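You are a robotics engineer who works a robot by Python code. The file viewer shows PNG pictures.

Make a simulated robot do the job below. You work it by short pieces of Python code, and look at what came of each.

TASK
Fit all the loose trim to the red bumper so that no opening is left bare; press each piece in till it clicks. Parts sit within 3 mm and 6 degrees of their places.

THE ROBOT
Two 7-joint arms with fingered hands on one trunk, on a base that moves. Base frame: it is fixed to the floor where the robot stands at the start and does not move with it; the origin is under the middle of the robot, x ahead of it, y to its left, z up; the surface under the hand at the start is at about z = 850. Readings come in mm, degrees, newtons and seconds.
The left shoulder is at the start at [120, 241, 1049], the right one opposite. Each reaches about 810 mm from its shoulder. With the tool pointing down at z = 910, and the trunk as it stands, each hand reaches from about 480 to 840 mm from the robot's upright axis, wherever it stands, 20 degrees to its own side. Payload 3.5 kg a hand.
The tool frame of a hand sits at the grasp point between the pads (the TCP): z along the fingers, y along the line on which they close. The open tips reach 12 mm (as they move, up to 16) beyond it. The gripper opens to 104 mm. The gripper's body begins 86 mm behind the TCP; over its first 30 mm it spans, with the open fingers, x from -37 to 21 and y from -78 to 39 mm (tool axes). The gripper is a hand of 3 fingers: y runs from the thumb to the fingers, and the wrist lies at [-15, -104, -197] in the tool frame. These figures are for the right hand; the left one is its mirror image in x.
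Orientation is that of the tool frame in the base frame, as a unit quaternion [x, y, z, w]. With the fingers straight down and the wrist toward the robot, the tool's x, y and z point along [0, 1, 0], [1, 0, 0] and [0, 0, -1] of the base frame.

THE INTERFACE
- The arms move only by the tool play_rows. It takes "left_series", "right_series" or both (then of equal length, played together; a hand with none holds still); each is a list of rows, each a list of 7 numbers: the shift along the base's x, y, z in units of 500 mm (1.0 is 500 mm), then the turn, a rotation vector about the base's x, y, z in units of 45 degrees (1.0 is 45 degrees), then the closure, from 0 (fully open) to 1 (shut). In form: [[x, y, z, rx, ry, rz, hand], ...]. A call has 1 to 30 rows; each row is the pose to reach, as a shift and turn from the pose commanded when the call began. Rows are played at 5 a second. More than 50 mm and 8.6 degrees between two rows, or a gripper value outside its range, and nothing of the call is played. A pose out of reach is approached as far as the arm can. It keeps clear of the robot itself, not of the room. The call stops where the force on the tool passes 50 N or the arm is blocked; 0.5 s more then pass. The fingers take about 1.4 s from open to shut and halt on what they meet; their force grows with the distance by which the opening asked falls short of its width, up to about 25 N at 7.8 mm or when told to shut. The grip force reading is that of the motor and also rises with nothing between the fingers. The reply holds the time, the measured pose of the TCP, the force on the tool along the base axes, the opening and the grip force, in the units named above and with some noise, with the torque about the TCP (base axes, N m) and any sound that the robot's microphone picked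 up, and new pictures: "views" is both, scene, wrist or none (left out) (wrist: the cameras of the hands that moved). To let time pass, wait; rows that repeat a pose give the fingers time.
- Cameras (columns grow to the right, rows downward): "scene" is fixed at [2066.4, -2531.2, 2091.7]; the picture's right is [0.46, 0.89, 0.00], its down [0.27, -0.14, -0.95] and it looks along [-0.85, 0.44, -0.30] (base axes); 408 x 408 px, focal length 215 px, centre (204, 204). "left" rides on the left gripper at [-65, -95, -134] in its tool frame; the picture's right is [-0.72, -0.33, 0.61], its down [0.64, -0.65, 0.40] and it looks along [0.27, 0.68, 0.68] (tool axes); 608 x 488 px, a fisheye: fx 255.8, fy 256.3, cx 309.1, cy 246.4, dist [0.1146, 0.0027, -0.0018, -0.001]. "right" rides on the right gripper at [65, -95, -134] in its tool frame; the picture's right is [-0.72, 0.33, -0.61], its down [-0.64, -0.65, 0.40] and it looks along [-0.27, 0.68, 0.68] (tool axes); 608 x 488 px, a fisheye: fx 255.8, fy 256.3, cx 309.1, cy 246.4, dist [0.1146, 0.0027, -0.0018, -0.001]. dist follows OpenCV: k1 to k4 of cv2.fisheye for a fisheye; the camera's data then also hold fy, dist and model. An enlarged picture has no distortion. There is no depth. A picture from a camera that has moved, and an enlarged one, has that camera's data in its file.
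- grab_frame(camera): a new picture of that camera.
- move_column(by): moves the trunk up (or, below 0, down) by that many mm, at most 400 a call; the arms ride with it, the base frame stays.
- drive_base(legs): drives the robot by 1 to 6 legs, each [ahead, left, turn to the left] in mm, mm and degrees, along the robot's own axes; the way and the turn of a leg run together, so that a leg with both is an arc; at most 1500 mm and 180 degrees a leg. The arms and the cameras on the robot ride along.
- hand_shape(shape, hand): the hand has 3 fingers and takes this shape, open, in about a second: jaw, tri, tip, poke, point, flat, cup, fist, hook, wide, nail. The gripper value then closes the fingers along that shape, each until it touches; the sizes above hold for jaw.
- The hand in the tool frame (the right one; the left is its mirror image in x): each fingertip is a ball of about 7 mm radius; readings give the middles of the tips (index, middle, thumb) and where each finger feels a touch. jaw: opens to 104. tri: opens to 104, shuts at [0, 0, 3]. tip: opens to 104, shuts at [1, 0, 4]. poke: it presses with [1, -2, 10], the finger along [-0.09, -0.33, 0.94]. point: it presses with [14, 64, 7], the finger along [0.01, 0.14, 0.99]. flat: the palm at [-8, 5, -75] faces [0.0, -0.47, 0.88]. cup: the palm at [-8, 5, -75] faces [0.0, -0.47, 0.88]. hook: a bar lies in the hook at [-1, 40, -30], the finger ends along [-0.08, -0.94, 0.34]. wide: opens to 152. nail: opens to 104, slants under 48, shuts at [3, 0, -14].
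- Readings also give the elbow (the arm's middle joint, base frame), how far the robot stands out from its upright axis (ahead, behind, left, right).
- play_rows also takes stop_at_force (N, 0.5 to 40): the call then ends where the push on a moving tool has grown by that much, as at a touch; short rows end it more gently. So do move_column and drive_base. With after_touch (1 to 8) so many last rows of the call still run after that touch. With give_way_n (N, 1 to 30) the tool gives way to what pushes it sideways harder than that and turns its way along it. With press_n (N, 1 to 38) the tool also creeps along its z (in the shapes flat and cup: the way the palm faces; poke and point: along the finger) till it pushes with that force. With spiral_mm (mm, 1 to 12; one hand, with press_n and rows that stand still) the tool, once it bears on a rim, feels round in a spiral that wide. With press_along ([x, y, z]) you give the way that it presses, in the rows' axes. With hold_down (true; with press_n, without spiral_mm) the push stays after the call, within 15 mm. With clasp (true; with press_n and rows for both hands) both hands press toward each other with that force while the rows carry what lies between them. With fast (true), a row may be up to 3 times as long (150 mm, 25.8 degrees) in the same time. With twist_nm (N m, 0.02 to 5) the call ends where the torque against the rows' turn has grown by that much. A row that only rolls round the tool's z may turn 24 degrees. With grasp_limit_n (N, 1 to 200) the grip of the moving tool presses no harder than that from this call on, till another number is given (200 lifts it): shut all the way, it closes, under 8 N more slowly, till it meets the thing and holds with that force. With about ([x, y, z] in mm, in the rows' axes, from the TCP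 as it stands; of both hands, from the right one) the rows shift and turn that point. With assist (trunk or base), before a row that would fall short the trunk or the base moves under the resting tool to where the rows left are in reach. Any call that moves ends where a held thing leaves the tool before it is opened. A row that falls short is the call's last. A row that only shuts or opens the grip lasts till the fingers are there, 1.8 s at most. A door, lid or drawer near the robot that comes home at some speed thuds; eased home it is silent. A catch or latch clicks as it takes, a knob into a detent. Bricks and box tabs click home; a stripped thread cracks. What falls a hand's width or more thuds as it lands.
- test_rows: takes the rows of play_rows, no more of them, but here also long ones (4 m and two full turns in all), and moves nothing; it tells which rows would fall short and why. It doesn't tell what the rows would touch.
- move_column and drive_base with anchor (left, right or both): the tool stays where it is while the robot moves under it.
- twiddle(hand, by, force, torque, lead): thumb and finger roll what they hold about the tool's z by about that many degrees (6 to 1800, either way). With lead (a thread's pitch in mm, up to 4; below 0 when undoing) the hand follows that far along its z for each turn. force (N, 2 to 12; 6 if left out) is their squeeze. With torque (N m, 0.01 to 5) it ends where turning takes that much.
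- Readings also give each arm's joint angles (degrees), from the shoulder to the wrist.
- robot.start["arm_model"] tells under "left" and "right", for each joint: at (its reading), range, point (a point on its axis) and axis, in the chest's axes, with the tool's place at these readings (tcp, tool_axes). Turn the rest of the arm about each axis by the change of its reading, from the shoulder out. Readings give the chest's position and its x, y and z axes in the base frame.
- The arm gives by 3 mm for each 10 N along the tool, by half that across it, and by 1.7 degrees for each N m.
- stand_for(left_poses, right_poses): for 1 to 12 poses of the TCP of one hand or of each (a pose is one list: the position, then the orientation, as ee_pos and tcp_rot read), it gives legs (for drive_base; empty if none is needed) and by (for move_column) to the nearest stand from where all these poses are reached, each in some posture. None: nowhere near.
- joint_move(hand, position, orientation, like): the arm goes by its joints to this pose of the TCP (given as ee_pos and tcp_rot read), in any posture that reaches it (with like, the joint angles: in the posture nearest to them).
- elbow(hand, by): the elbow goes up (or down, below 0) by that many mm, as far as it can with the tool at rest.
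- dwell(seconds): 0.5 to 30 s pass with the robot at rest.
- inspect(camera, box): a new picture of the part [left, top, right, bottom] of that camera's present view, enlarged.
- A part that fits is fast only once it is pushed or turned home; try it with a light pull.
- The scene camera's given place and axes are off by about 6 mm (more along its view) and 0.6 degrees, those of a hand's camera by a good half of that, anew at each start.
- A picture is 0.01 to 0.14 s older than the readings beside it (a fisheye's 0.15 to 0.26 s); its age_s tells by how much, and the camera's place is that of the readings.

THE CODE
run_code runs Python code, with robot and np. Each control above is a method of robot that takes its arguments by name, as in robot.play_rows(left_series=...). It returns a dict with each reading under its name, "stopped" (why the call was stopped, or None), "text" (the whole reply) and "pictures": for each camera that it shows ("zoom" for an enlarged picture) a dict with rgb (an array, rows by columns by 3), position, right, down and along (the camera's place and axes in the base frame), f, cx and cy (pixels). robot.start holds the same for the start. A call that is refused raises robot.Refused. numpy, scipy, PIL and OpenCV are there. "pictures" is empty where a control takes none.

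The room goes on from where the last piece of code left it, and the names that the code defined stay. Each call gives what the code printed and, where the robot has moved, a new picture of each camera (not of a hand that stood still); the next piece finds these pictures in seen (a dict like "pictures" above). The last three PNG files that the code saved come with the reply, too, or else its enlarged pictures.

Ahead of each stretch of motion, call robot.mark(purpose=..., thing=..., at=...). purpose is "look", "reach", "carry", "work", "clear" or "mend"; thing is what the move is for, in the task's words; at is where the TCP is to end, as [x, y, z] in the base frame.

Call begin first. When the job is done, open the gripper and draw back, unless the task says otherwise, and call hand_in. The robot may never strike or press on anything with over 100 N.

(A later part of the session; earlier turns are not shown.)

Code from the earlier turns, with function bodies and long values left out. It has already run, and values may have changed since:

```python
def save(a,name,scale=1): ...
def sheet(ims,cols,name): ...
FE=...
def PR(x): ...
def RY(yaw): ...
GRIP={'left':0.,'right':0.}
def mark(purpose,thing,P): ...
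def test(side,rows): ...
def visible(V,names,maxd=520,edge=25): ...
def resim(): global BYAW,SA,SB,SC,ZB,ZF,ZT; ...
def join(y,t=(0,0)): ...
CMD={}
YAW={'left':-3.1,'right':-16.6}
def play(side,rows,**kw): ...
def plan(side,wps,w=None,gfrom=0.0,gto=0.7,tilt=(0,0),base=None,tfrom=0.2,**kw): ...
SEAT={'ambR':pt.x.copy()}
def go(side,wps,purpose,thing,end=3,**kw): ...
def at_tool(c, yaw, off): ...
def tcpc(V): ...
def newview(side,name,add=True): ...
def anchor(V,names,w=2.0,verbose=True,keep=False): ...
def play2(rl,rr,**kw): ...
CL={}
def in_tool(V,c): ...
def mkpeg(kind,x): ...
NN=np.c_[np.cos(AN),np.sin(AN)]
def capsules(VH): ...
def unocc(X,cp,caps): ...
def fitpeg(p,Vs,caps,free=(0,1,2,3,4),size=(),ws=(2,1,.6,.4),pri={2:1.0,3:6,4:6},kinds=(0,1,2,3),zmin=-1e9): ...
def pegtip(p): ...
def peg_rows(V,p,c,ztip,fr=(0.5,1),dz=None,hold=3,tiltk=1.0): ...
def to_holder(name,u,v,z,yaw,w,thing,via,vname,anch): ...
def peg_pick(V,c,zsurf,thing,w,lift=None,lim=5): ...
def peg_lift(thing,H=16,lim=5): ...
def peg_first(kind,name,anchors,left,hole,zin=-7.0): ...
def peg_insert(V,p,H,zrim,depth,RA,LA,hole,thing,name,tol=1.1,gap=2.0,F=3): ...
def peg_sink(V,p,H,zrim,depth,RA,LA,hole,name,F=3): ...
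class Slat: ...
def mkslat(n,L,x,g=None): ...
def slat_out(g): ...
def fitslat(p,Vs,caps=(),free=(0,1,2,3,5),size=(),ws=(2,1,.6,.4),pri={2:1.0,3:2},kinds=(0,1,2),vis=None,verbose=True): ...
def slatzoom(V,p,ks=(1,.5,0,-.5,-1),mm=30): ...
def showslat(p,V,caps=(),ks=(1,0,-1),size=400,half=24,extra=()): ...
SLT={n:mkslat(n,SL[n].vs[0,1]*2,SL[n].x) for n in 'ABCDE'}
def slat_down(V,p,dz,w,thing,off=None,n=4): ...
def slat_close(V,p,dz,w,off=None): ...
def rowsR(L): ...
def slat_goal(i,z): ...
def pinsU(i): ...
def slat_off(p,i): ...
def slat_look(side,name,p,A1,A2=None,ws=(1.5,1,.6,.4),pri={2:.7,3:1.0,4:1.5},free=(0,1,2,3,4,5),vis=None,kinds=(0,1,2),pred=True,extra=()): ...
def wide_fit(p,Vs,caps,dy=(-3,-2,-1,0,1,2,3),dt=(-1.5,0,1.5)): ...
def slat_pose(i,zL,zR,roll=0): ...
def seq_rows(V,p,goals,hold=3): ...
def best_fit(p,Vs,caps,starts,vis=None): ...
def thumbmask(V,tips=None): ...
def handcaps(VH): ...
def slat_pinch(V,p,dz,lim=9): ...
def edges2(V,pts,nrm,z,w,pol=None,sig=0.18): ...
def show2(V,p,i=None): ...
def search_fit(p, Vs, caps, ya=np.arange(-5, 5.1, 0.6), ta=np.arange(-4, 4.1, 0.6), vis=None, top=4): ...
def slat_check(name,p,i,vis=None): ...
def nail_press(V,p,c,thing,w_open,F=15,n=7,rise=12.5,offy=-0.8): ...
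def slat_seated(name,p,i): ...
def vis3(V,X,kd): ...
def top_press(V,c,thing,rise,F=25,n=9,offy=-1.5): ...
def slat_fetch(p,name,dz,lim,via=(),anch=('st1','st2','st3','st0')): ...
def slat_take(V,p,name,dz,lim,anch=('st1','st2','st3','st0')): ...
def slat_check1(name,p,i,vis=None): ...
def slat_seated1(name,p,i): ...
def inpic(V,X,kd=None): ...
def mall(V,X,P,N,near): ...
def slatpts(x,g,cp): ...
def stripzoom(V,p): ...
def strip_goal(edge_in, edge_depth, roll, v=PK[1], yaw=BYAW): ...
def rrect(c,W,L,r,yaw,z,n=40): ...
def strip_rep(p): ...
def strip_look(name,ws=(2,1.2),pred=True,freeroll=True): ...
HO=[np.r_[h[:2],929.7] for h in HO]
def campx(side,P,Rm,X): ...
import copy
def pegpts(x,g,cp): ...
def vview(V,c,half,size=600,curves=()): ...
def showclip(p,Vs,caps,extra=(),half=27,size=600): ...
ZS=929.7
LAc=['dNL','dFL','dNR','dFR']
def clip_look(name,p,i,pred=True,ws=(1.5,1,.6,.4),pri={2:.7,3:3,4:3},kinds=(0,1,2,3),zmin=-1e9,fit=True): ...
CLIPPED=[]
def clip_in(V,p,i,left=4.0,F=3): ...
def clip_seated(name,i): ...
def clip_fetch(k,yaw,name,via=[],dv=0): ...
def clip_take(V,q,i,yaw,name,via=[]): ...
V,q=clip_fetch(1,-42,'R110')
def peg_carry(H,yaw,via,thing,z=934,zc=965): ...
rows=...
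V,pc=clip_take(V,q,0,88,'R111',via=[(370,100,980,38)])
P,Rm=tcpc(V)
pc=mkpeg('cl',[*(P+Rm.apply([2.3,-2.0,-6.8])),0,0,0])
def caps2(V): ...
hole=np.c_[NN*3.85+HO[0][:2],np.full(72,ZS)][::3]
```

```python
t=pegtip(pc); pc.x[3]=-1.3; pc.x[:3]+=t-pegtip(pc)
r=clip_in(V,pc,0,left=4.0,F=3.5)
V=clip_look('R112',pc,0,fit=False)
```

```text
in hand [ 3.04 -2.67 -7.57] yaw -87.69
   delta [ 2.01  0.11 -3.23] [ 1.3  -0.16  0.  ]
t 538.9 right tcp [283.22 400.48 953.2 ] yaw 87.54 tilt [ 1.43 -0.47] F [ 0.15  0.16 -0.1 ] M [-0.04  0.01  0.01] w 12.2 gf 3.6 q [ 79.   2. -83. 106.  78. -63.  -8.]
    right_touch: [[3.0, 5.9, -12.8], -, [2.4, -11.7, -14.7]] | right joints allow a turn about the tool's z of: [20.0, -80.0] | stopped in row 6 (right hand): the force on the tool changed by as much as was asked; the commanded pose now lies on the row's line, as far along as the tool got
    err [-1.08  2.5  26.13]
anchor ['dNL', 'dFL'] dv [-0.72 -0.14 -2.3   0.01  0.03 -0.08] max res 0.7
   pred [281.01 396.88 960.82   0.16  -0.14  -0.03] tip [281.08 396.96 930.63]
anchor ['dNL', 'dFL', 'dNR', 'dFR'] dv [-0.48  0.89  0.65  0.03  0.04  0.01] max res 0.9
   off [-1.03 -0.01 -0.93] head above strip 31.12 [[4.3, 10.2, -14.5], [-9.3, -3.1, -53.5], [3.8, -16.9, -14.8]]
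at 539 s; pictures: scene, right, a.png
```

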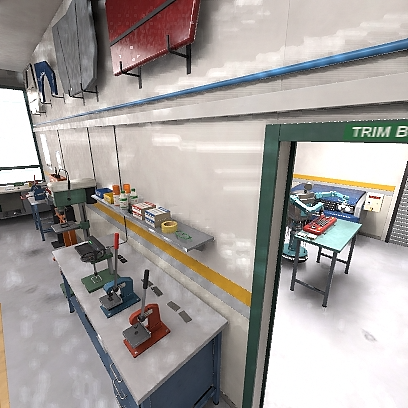

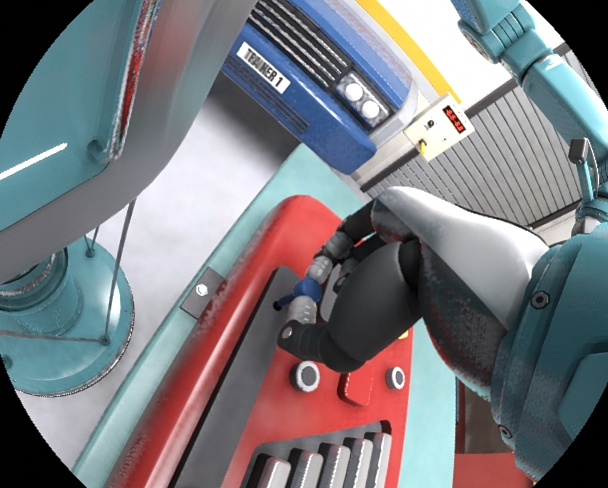

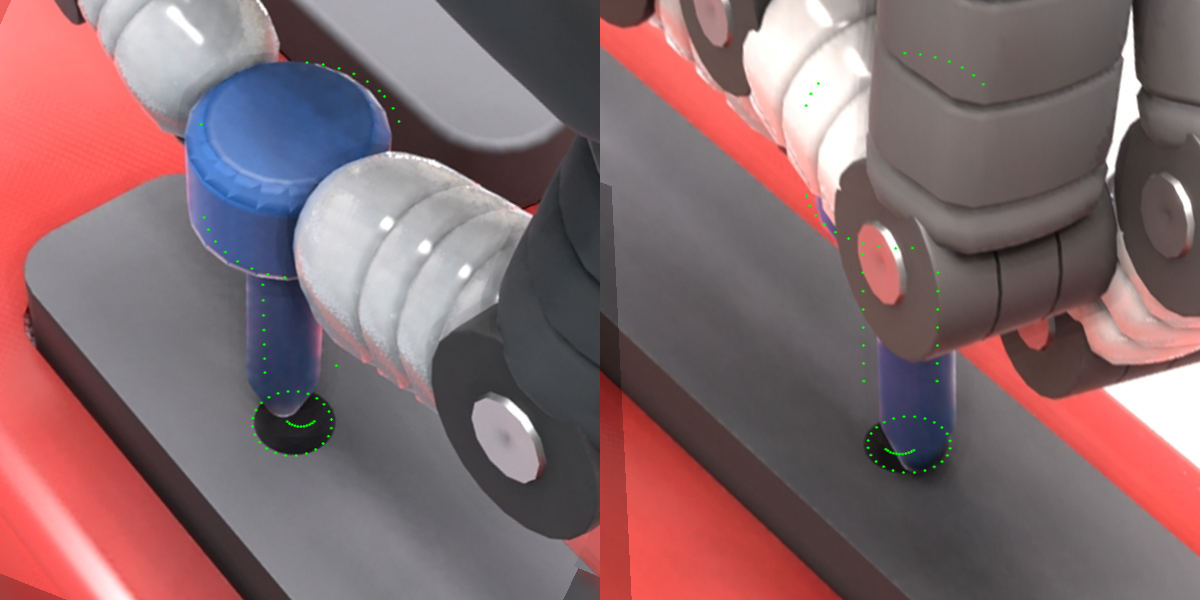

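```python
V.caps=caps2(V); pc.x[:2]+=[-1.0,1.2]
fitpeg(pc,[V,V.left],V.caps,ws=(2,1.2,.6,.4),pri={2:.7,3:4,4:4})
showclip(pc,[V,V.left],V.caps,[hole]); print('off',np.r_[HO[0][:2],ZS]-pegtip(pc),in_tool(V,pc.x))
```

```text
cl [280.43 398.51 960.21   1.36  -0.44  -0.03] {} tip [280.67 399.23 930.01] inl ['5/16', '17/33', '20/39', '37/44']
off [-0.62 -2.28 -0.31] [ 3.68 -1.08 -6.91]
at 539 s; pictures: a.png
```

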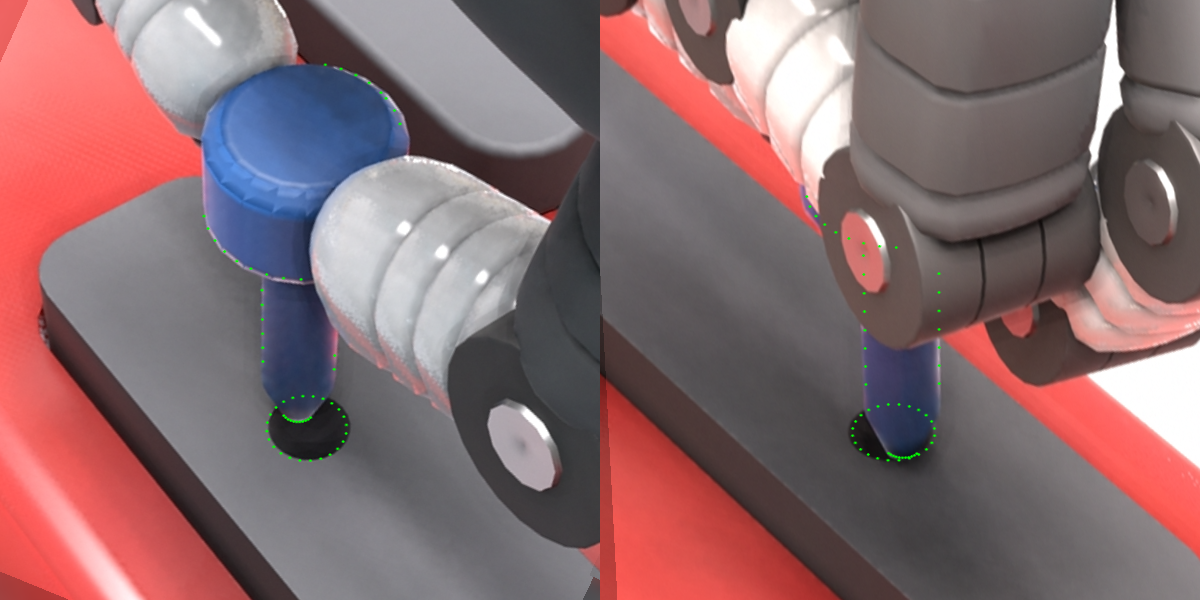

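```python
zt=ZS+0.9; tot=pc.g['L']+0.9-4.0; dz=[0,1.5,3.5,6.5]+list(np.linspace(6.5,tot,6)[1:])
mark('mend','clip',tcpc(V)[0]+np.r_[HO[0][:2],zt-tot]-pegtip(pc))
r=play('right',peg_rows(V,pc,HO[0],zt,fr=(.6,1),dz=dz,hold=3),stop_at_force=3.5)
V=clip_look('R113',pc,0,fit=False)
```

```text
in hand [ 3.68 -1.08 -6.91] yaw -87.69
   delta [-0.44 -1.72  0.54] [-1.36  0.44 -0.  ]
t 541.9 right tcp [282.23 397.54 926.3 ] yaw 87.65 tilt [-0.08  0.24] F [-0.54  2.04 -0.3 ] M [-0.06  0.05 -0.03] w 12.3 gf 3.0 q [ 77.   2. -85. 104.  76. -62.  -9.]
    right_mean force: [-0.24, 1.1, -0.03] | right_touch: [[2.5, 6.5, -13.1], -, [2.5, -11.2, -15.2]] | right joints allow a turn about the tool's z of: [20.0, -80.0]
    err [-0.55 -1.22 -0.34]
anchor ['dFL'] dv [-0.69  0.56  0.03 -0.02 -0.03  0.03] max res 0.1
   pred [282.31 397.71 931.58  -0.13   0.27  -0.09] tip [282.17 397.64 901.38]
anchor ['dNL', 'dFL', 'dNR', 'dFR'] dv [-0.45  0.78  0.53  0.03  0.04  0.01] max res 0.9
   off [-2.12 -0.69 28.32] head above strip 1.88 [[4.3, 10.2, -14.5], [-9.3, -3.1, -53.5], [3.8, -16.9, -14.8]]
at 542 s; pictures: scene, right, a.png
```

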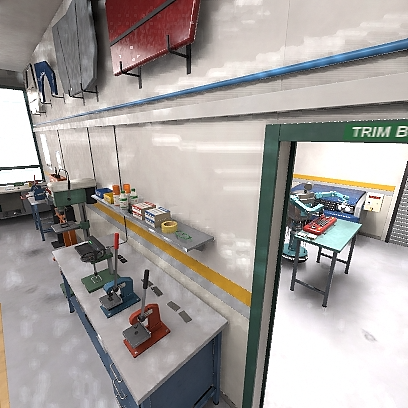

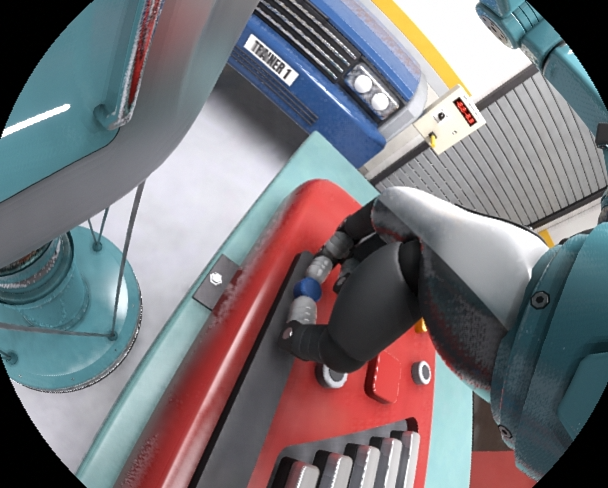

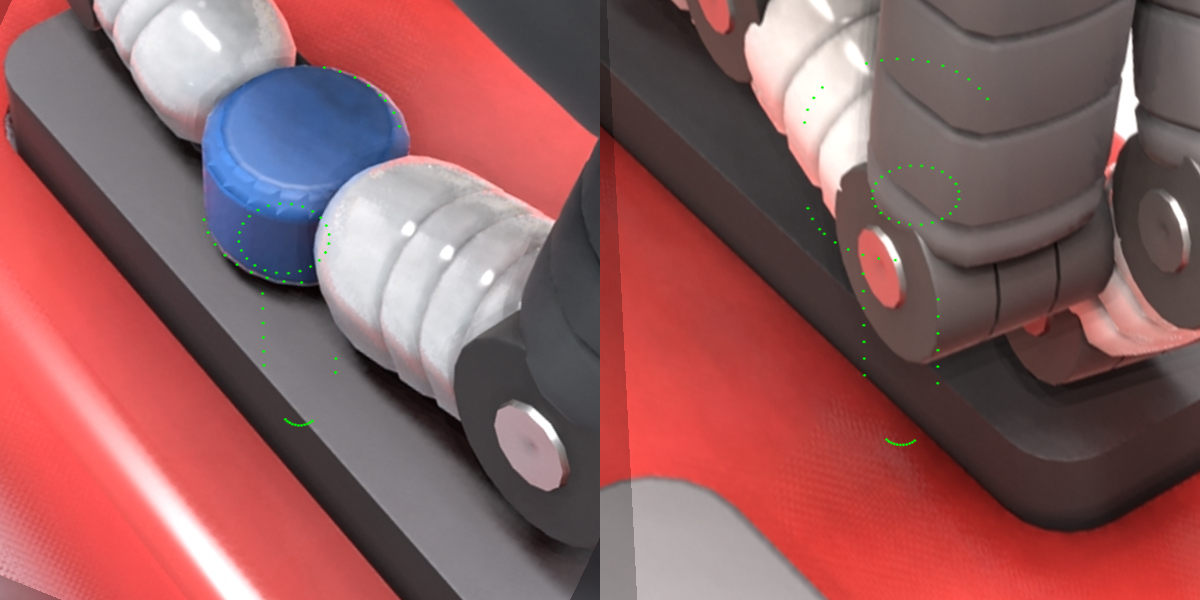

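```python
r=nail_press(V,pc,pc.x[:2],'clip',24,F=18,n=8,rise=12.5,offy=-1.7)
q=mkpeg('cl',[HO[0][0],HO[0][1],ZS+.2,0,0,0]); V=clip_look('R114',q,0,pred=False,fit=False)
```

```text
t 545.0 right tcp [281.3  397.92 938.9 ] yaw 87.65 tilt [-0.08  0.24] F [-0.8   0.13 -0.4 ] M [ 0.01 -0.   -0.01] w 0.2 gf 18.0 q [ 78.   2. -84. 105.  77. -63.  -8.]
    right joints allow a turn about the tool's z of: [20.0, -80.0]
    err [-0.69 -1.52 -0.24]
   tips [[3.6, 5.2, -12.4], [-8.9, -4.5, -47.8], [2.6, -6.7, -15.9]]
t 546.9 right tcp [281.9  398.16 931.4 ] yaw 87.54 tilt [0.74 0.23] F [-0.54 -0.78 19.1 ] M [ 0.11  0.08 -0.02] w 0.2 gf 25.4 q [ 77.   2. -85. 105.  76. -62.  -9.]
    right_mean force: [0.29, -1.04, 13.82] | right joints allow a turn about the tool's z of: [20.0, -80.0] | heard: snap
    err [-0.1  -1.28 -7.74]
   tips [[5.1, 2.9, -15.2], [-8.9, -1.7, -59.1], [3.1, -6.1, -15.3]]
anchor ['dNL', 'dFL'] dv [-1.32  0.48 -2.6  -0.02  0.03 -0.05] max res 0.7
anchor ['dNL', 'dFL', 'dNR', 'dFR'] dv [ 0.19  0.6  -0.18 -0.02  0.07  0.01] max res 0.7
   off [ 0.  0. 30.] head above strip 0.20 [[5.1, 2.9, -15.2], [-8.9, -1.7, -59.1], [3.1, -6.1, -15.3]]
at 547 s; pictures: scene, right, a.png
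```

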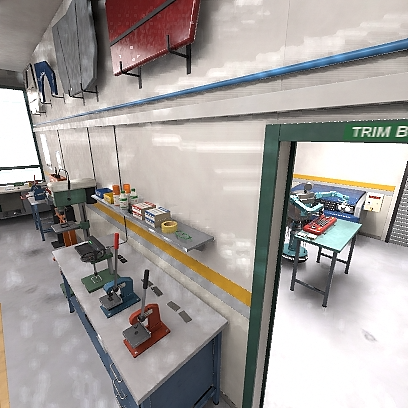

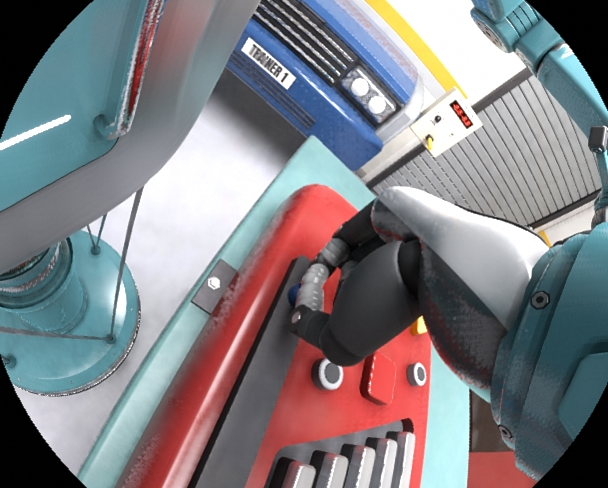

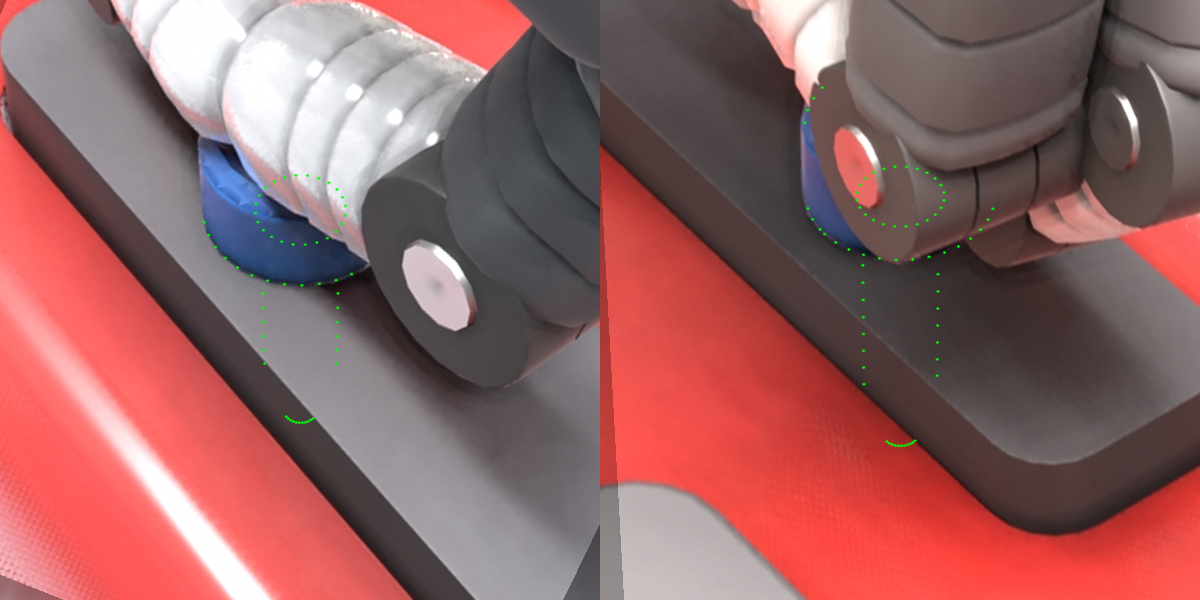

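```python
CLIPPED.append(0); SEAT['clip0']=q.x.copy()
pts=np.array([HO[0],HO[3],[355,-75,931],[354,469,931],SEAT['ambR'][:3]+[0,0,20],SEAT['ambL'][:3]+[0,0,20],FE['dFR'][:3],[427,59,931],[327,103,931]]); print(pts.round())
P0=CMD['right'][0]
for goal in ((340,-190,1090,20),(340,-220,1100,25),(380,-200,1100,30),(320,-200,1120,15)):
    px,c=campx('right',goal[:3],join(goal[3]),pts); rows=plan('right',[(P0[0],P0[1],975,86),(370,100,1030,55),goal],w=104,gfrom=.15,gto=.7,end=3); print(goal,len(rows),test('right',rows[:30])[:150]); print('  ',c.round(),px.round().astype(int).tolist())
```

```text
[[280. 397. 930.]
 [281.  -3. 930.]
 [355. -75. 931.]
 [354. 469. 931.]
 [436. -87. 930.]
 [432. 481. 930.]
 [434. -11. 931.]
 [427.  59. 931.]
 [327. 103. 931.]]
(340, -190, 1090, 20) 22 every row is in reach
   [ 231. -161. 1224.] [[25, 24], [91, 216], [177, 244], [62, 5], [233, 229], [100, 4], [203, 185], [177, 149], [97, 138]]
(340, -220, 1100, 25) 23 every row is in reach
   [ 229. -201. 1234.] [[54, 19], [96, 192], [173, 225], [89, 5], [228, 217], [124, 7], [204, 175], [183, 140], [110, 124]]
(380, -200, 1100, 30) 22 every row is in reach
   [ 267. -191. 1234.] [[61, 23], [80, 205], [158, 244], [99, 10], [219, 238], [135, 14], [197, 191], [178, 154], [103, 134]]
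(320, -200, 1120, 15) 22 every row is in reach
   [ 214. -162. 1254.] [[6, 40], [92, 224], [173, 242], [40, 16], [223, 225], [77, 13], [193, 186], [165, 153], [90, 149]]
at 547 s; pictures: scene
```

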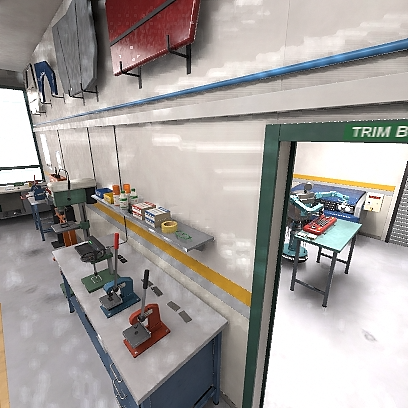

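```python
goal=(380,-215,1075,45)
rr=plan('right',[(P0[0],P0[1],975,86),(365,120,1030,62),goal],w=104,gfrom=.15,gto=.7,end=4)
n=len(rr); g0=GRIP['left']; rl=[[0,0,0,0,0,0,float(g0*(1-np.clip((i-3)/10,0,1)))] for i in range(n)]
mark('clear','bumper',goal)
r=play2(rl,rr)
VR=newview('right','R115',add=False); VR.own=False; VR.mask[:]=0; anchor(VR,visible(VR,LAc,maxd=900))
VL=newview('left','L115',add=False); VL.own=False; anchor(VL,visible(VL,LAc,maxd=900))
ims=[]
for i in range(4):
    q=mkpeg('cl',[HO[i][0],HO[i][1],ZS+.2,0,0,0])
    for X in (VR,VL): X.zoom(q.x[:3]+[0,0,4],24)
    fitpeg(q,[VR,VL],[],free=(0,1,2),ws=(1.2,.8,.5),pri={2:3},kinds=(0,1))
    for X in (VR,VL):
        Xp,ok,kd,nn=pegpts(q.x,q.g,X.pos()); ims.append(vview(X,q.x[:3]+[0,0,3],18,380,[Xp[ok&(kd<2)][::3]]))
sheet(ims[0::2]+ims[1::2],4,'a.png')
```

```text
t 551.5 left tcp [ 521.98  520.57 1037.1 ] yaw -77.89 tilt [ 0.67 -0.48] F [-0.58 -0.56  0.8 ] M [ 0.04 -0.02  0.04] w 98.4 gf 0.0 q [ 117.   79. -105.  104.  115.  -62.  -38.]
    left_mean force: [0.11, -0.01, 0.07] | left joints allow a turn about the tool's z of: [150.0, -200.0] | right joints allow a turn about the tool's z of: [190.0, -10.0]
    err [ 1.98  0.57 -2.9 ]
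t 551.5 right tcp [ 379.78 -215.79 1076.3 ] yaw 45.38 tilt [-1.    0.33] F [-0.6  -0.97  1.2 ] M [0.05 0.04 0.01] w 93.9 gf 0.0 q [ 94.  47. -60.  46. 102. -93. -64.]
    right_mean force: [0.18, -0.25, -0.04] | left joints allow a turn about the tool's z of: [150.0, -200.0] | right joints allow a turn about the tool's z of: [190.0, -10.0]
    err [-0.22 -0.79  1.3 ]
anchor ['dNL', 'dNR', 'dFR'] dv [ 0.69 -0.27 -0.37 -0.02  0.06  0.02] max res 0.5
anchor ['dNL', 'dFL'] dv [-0.34 -0.08 -0.75  0.02  0.02 -0.11] max res 0.8
cl [280.1  396.59 930.11   0.     0.     0.  ] {} tip [280.1  396.59 899.91] inl ['32/72', '40/69', '0/0', '0/0']
cl [280.66 263.76 930.03   0.     0.     0.  ] {} tip [280.66 263.76 899.83] inl ['9/71', '59/70', '0/0', '0/0']
cl [280.96 129.37 930.48   0.     0.     0.  ] {} tip [280.96 129.37 900.28] inl ['43/72', '34/70', '0/0', '0/0']
cl [281.48  -3.36 930.55   0.     0.     0.  ] {} tip [281.48  -3.36 900.35] inl ['52/72', '32/69', '0/0', '0/0']
at 557 s; pictures: scene, right, left, a.png
```

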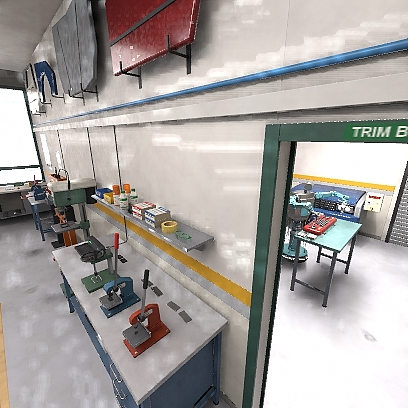

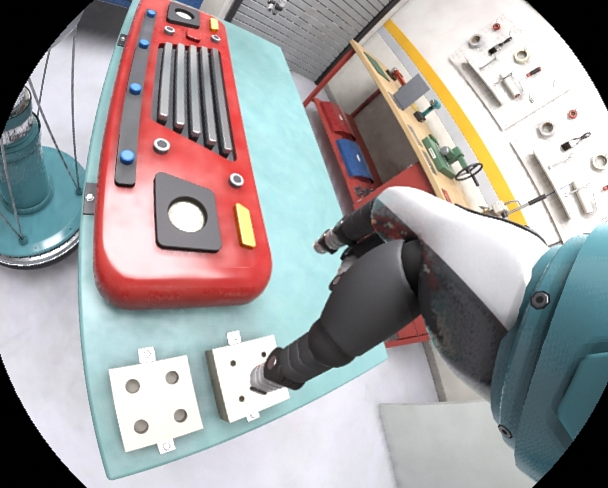

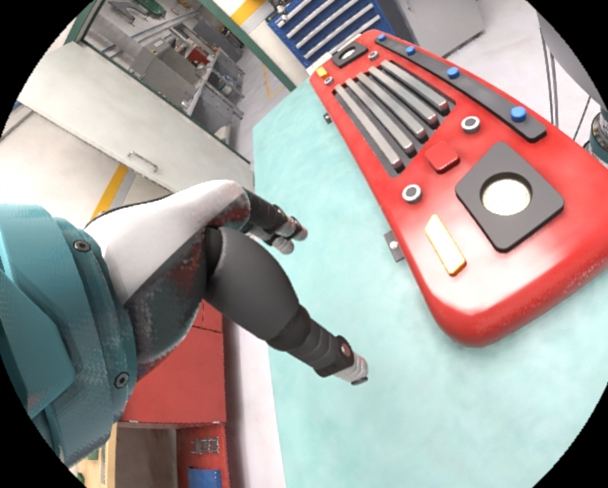

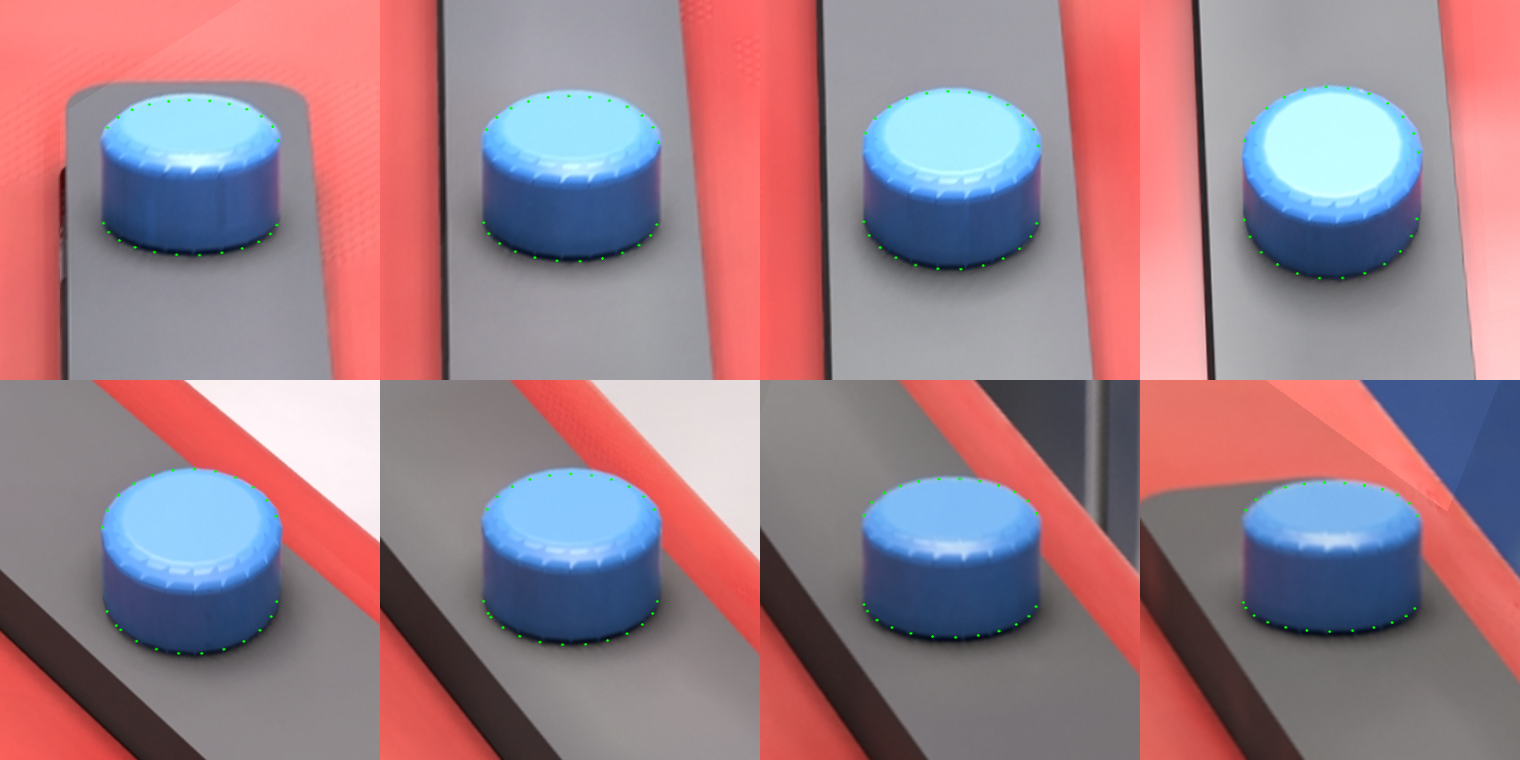

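```python
ims=[]; ims2=[]
for n,i in zip('BCDEA',range(5)):
    s=copy.deepcopy(SLT[n]); s.x=np.array(slat_goal(i,ZF)); slatzoom(VR,s,ks=(-1,-.5),mm=26); slatzoom(VL,s,ks=(1,.5),mm=26)
    for X_,k,L_ in ((VR,-1,ims),(VL,1,ims2)):
        X,ok,kd,nn,End=slatpts(s.x,s.g,X_.pos()); e=PR(s.x)[:,1]*(s.g['L']/2-2); L_.append(vview(X_,s.x[:3]+k*e+[0,0,10],17,320,[X[ok]]))
sheet(ims+ims2,5,'a.png')
z1=robot.inspect(camera='right',box=[95,100,295,300])['pictures']['zoom']['rgb']; z2=robot.inspect(camera='left',box=[385,85,585,285])['pictures']['zoom']['rgb']
save(np.hstack([z1,z2]),'b.png')
z3=robot.inspect(camera='scene',box=[280,180,380,280])['pictures']['zoom']['rgb']; save(z3,'c.png')
```

```text
at 564 s; pictures: a.png, b.png, c.png
```

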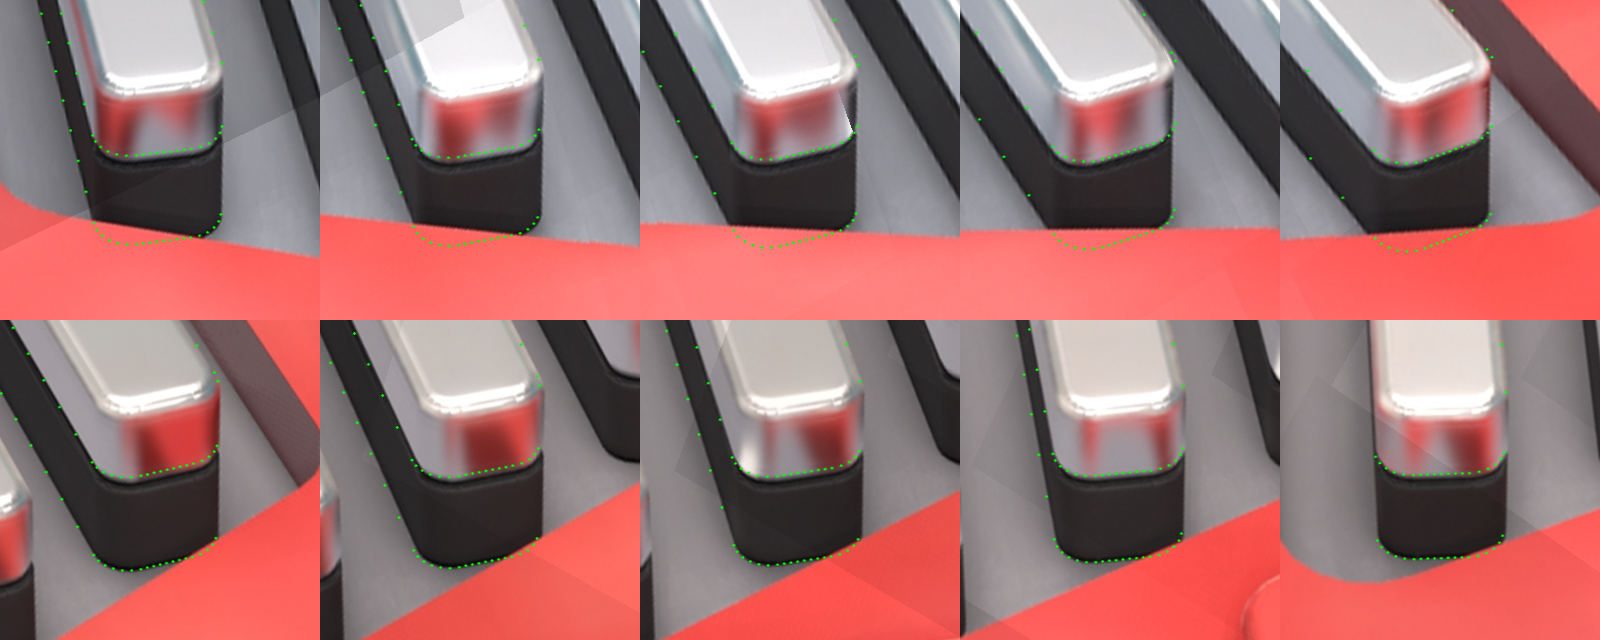

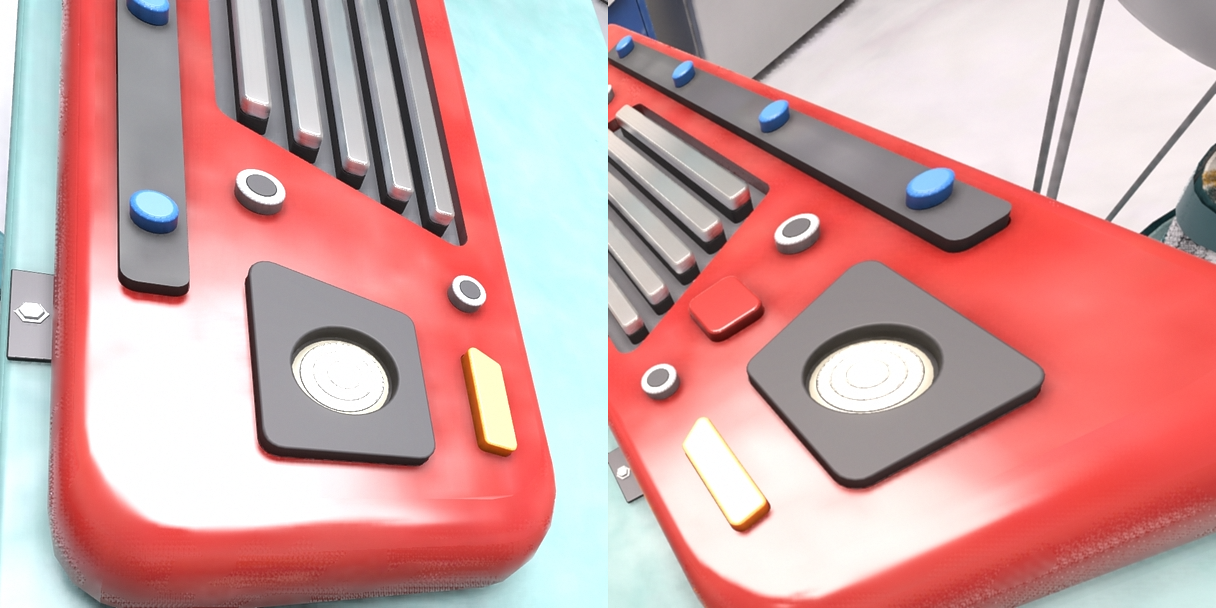

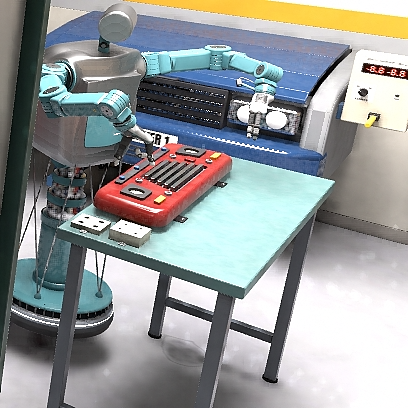

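Request:
hand_in()

```text
Handed in.
```

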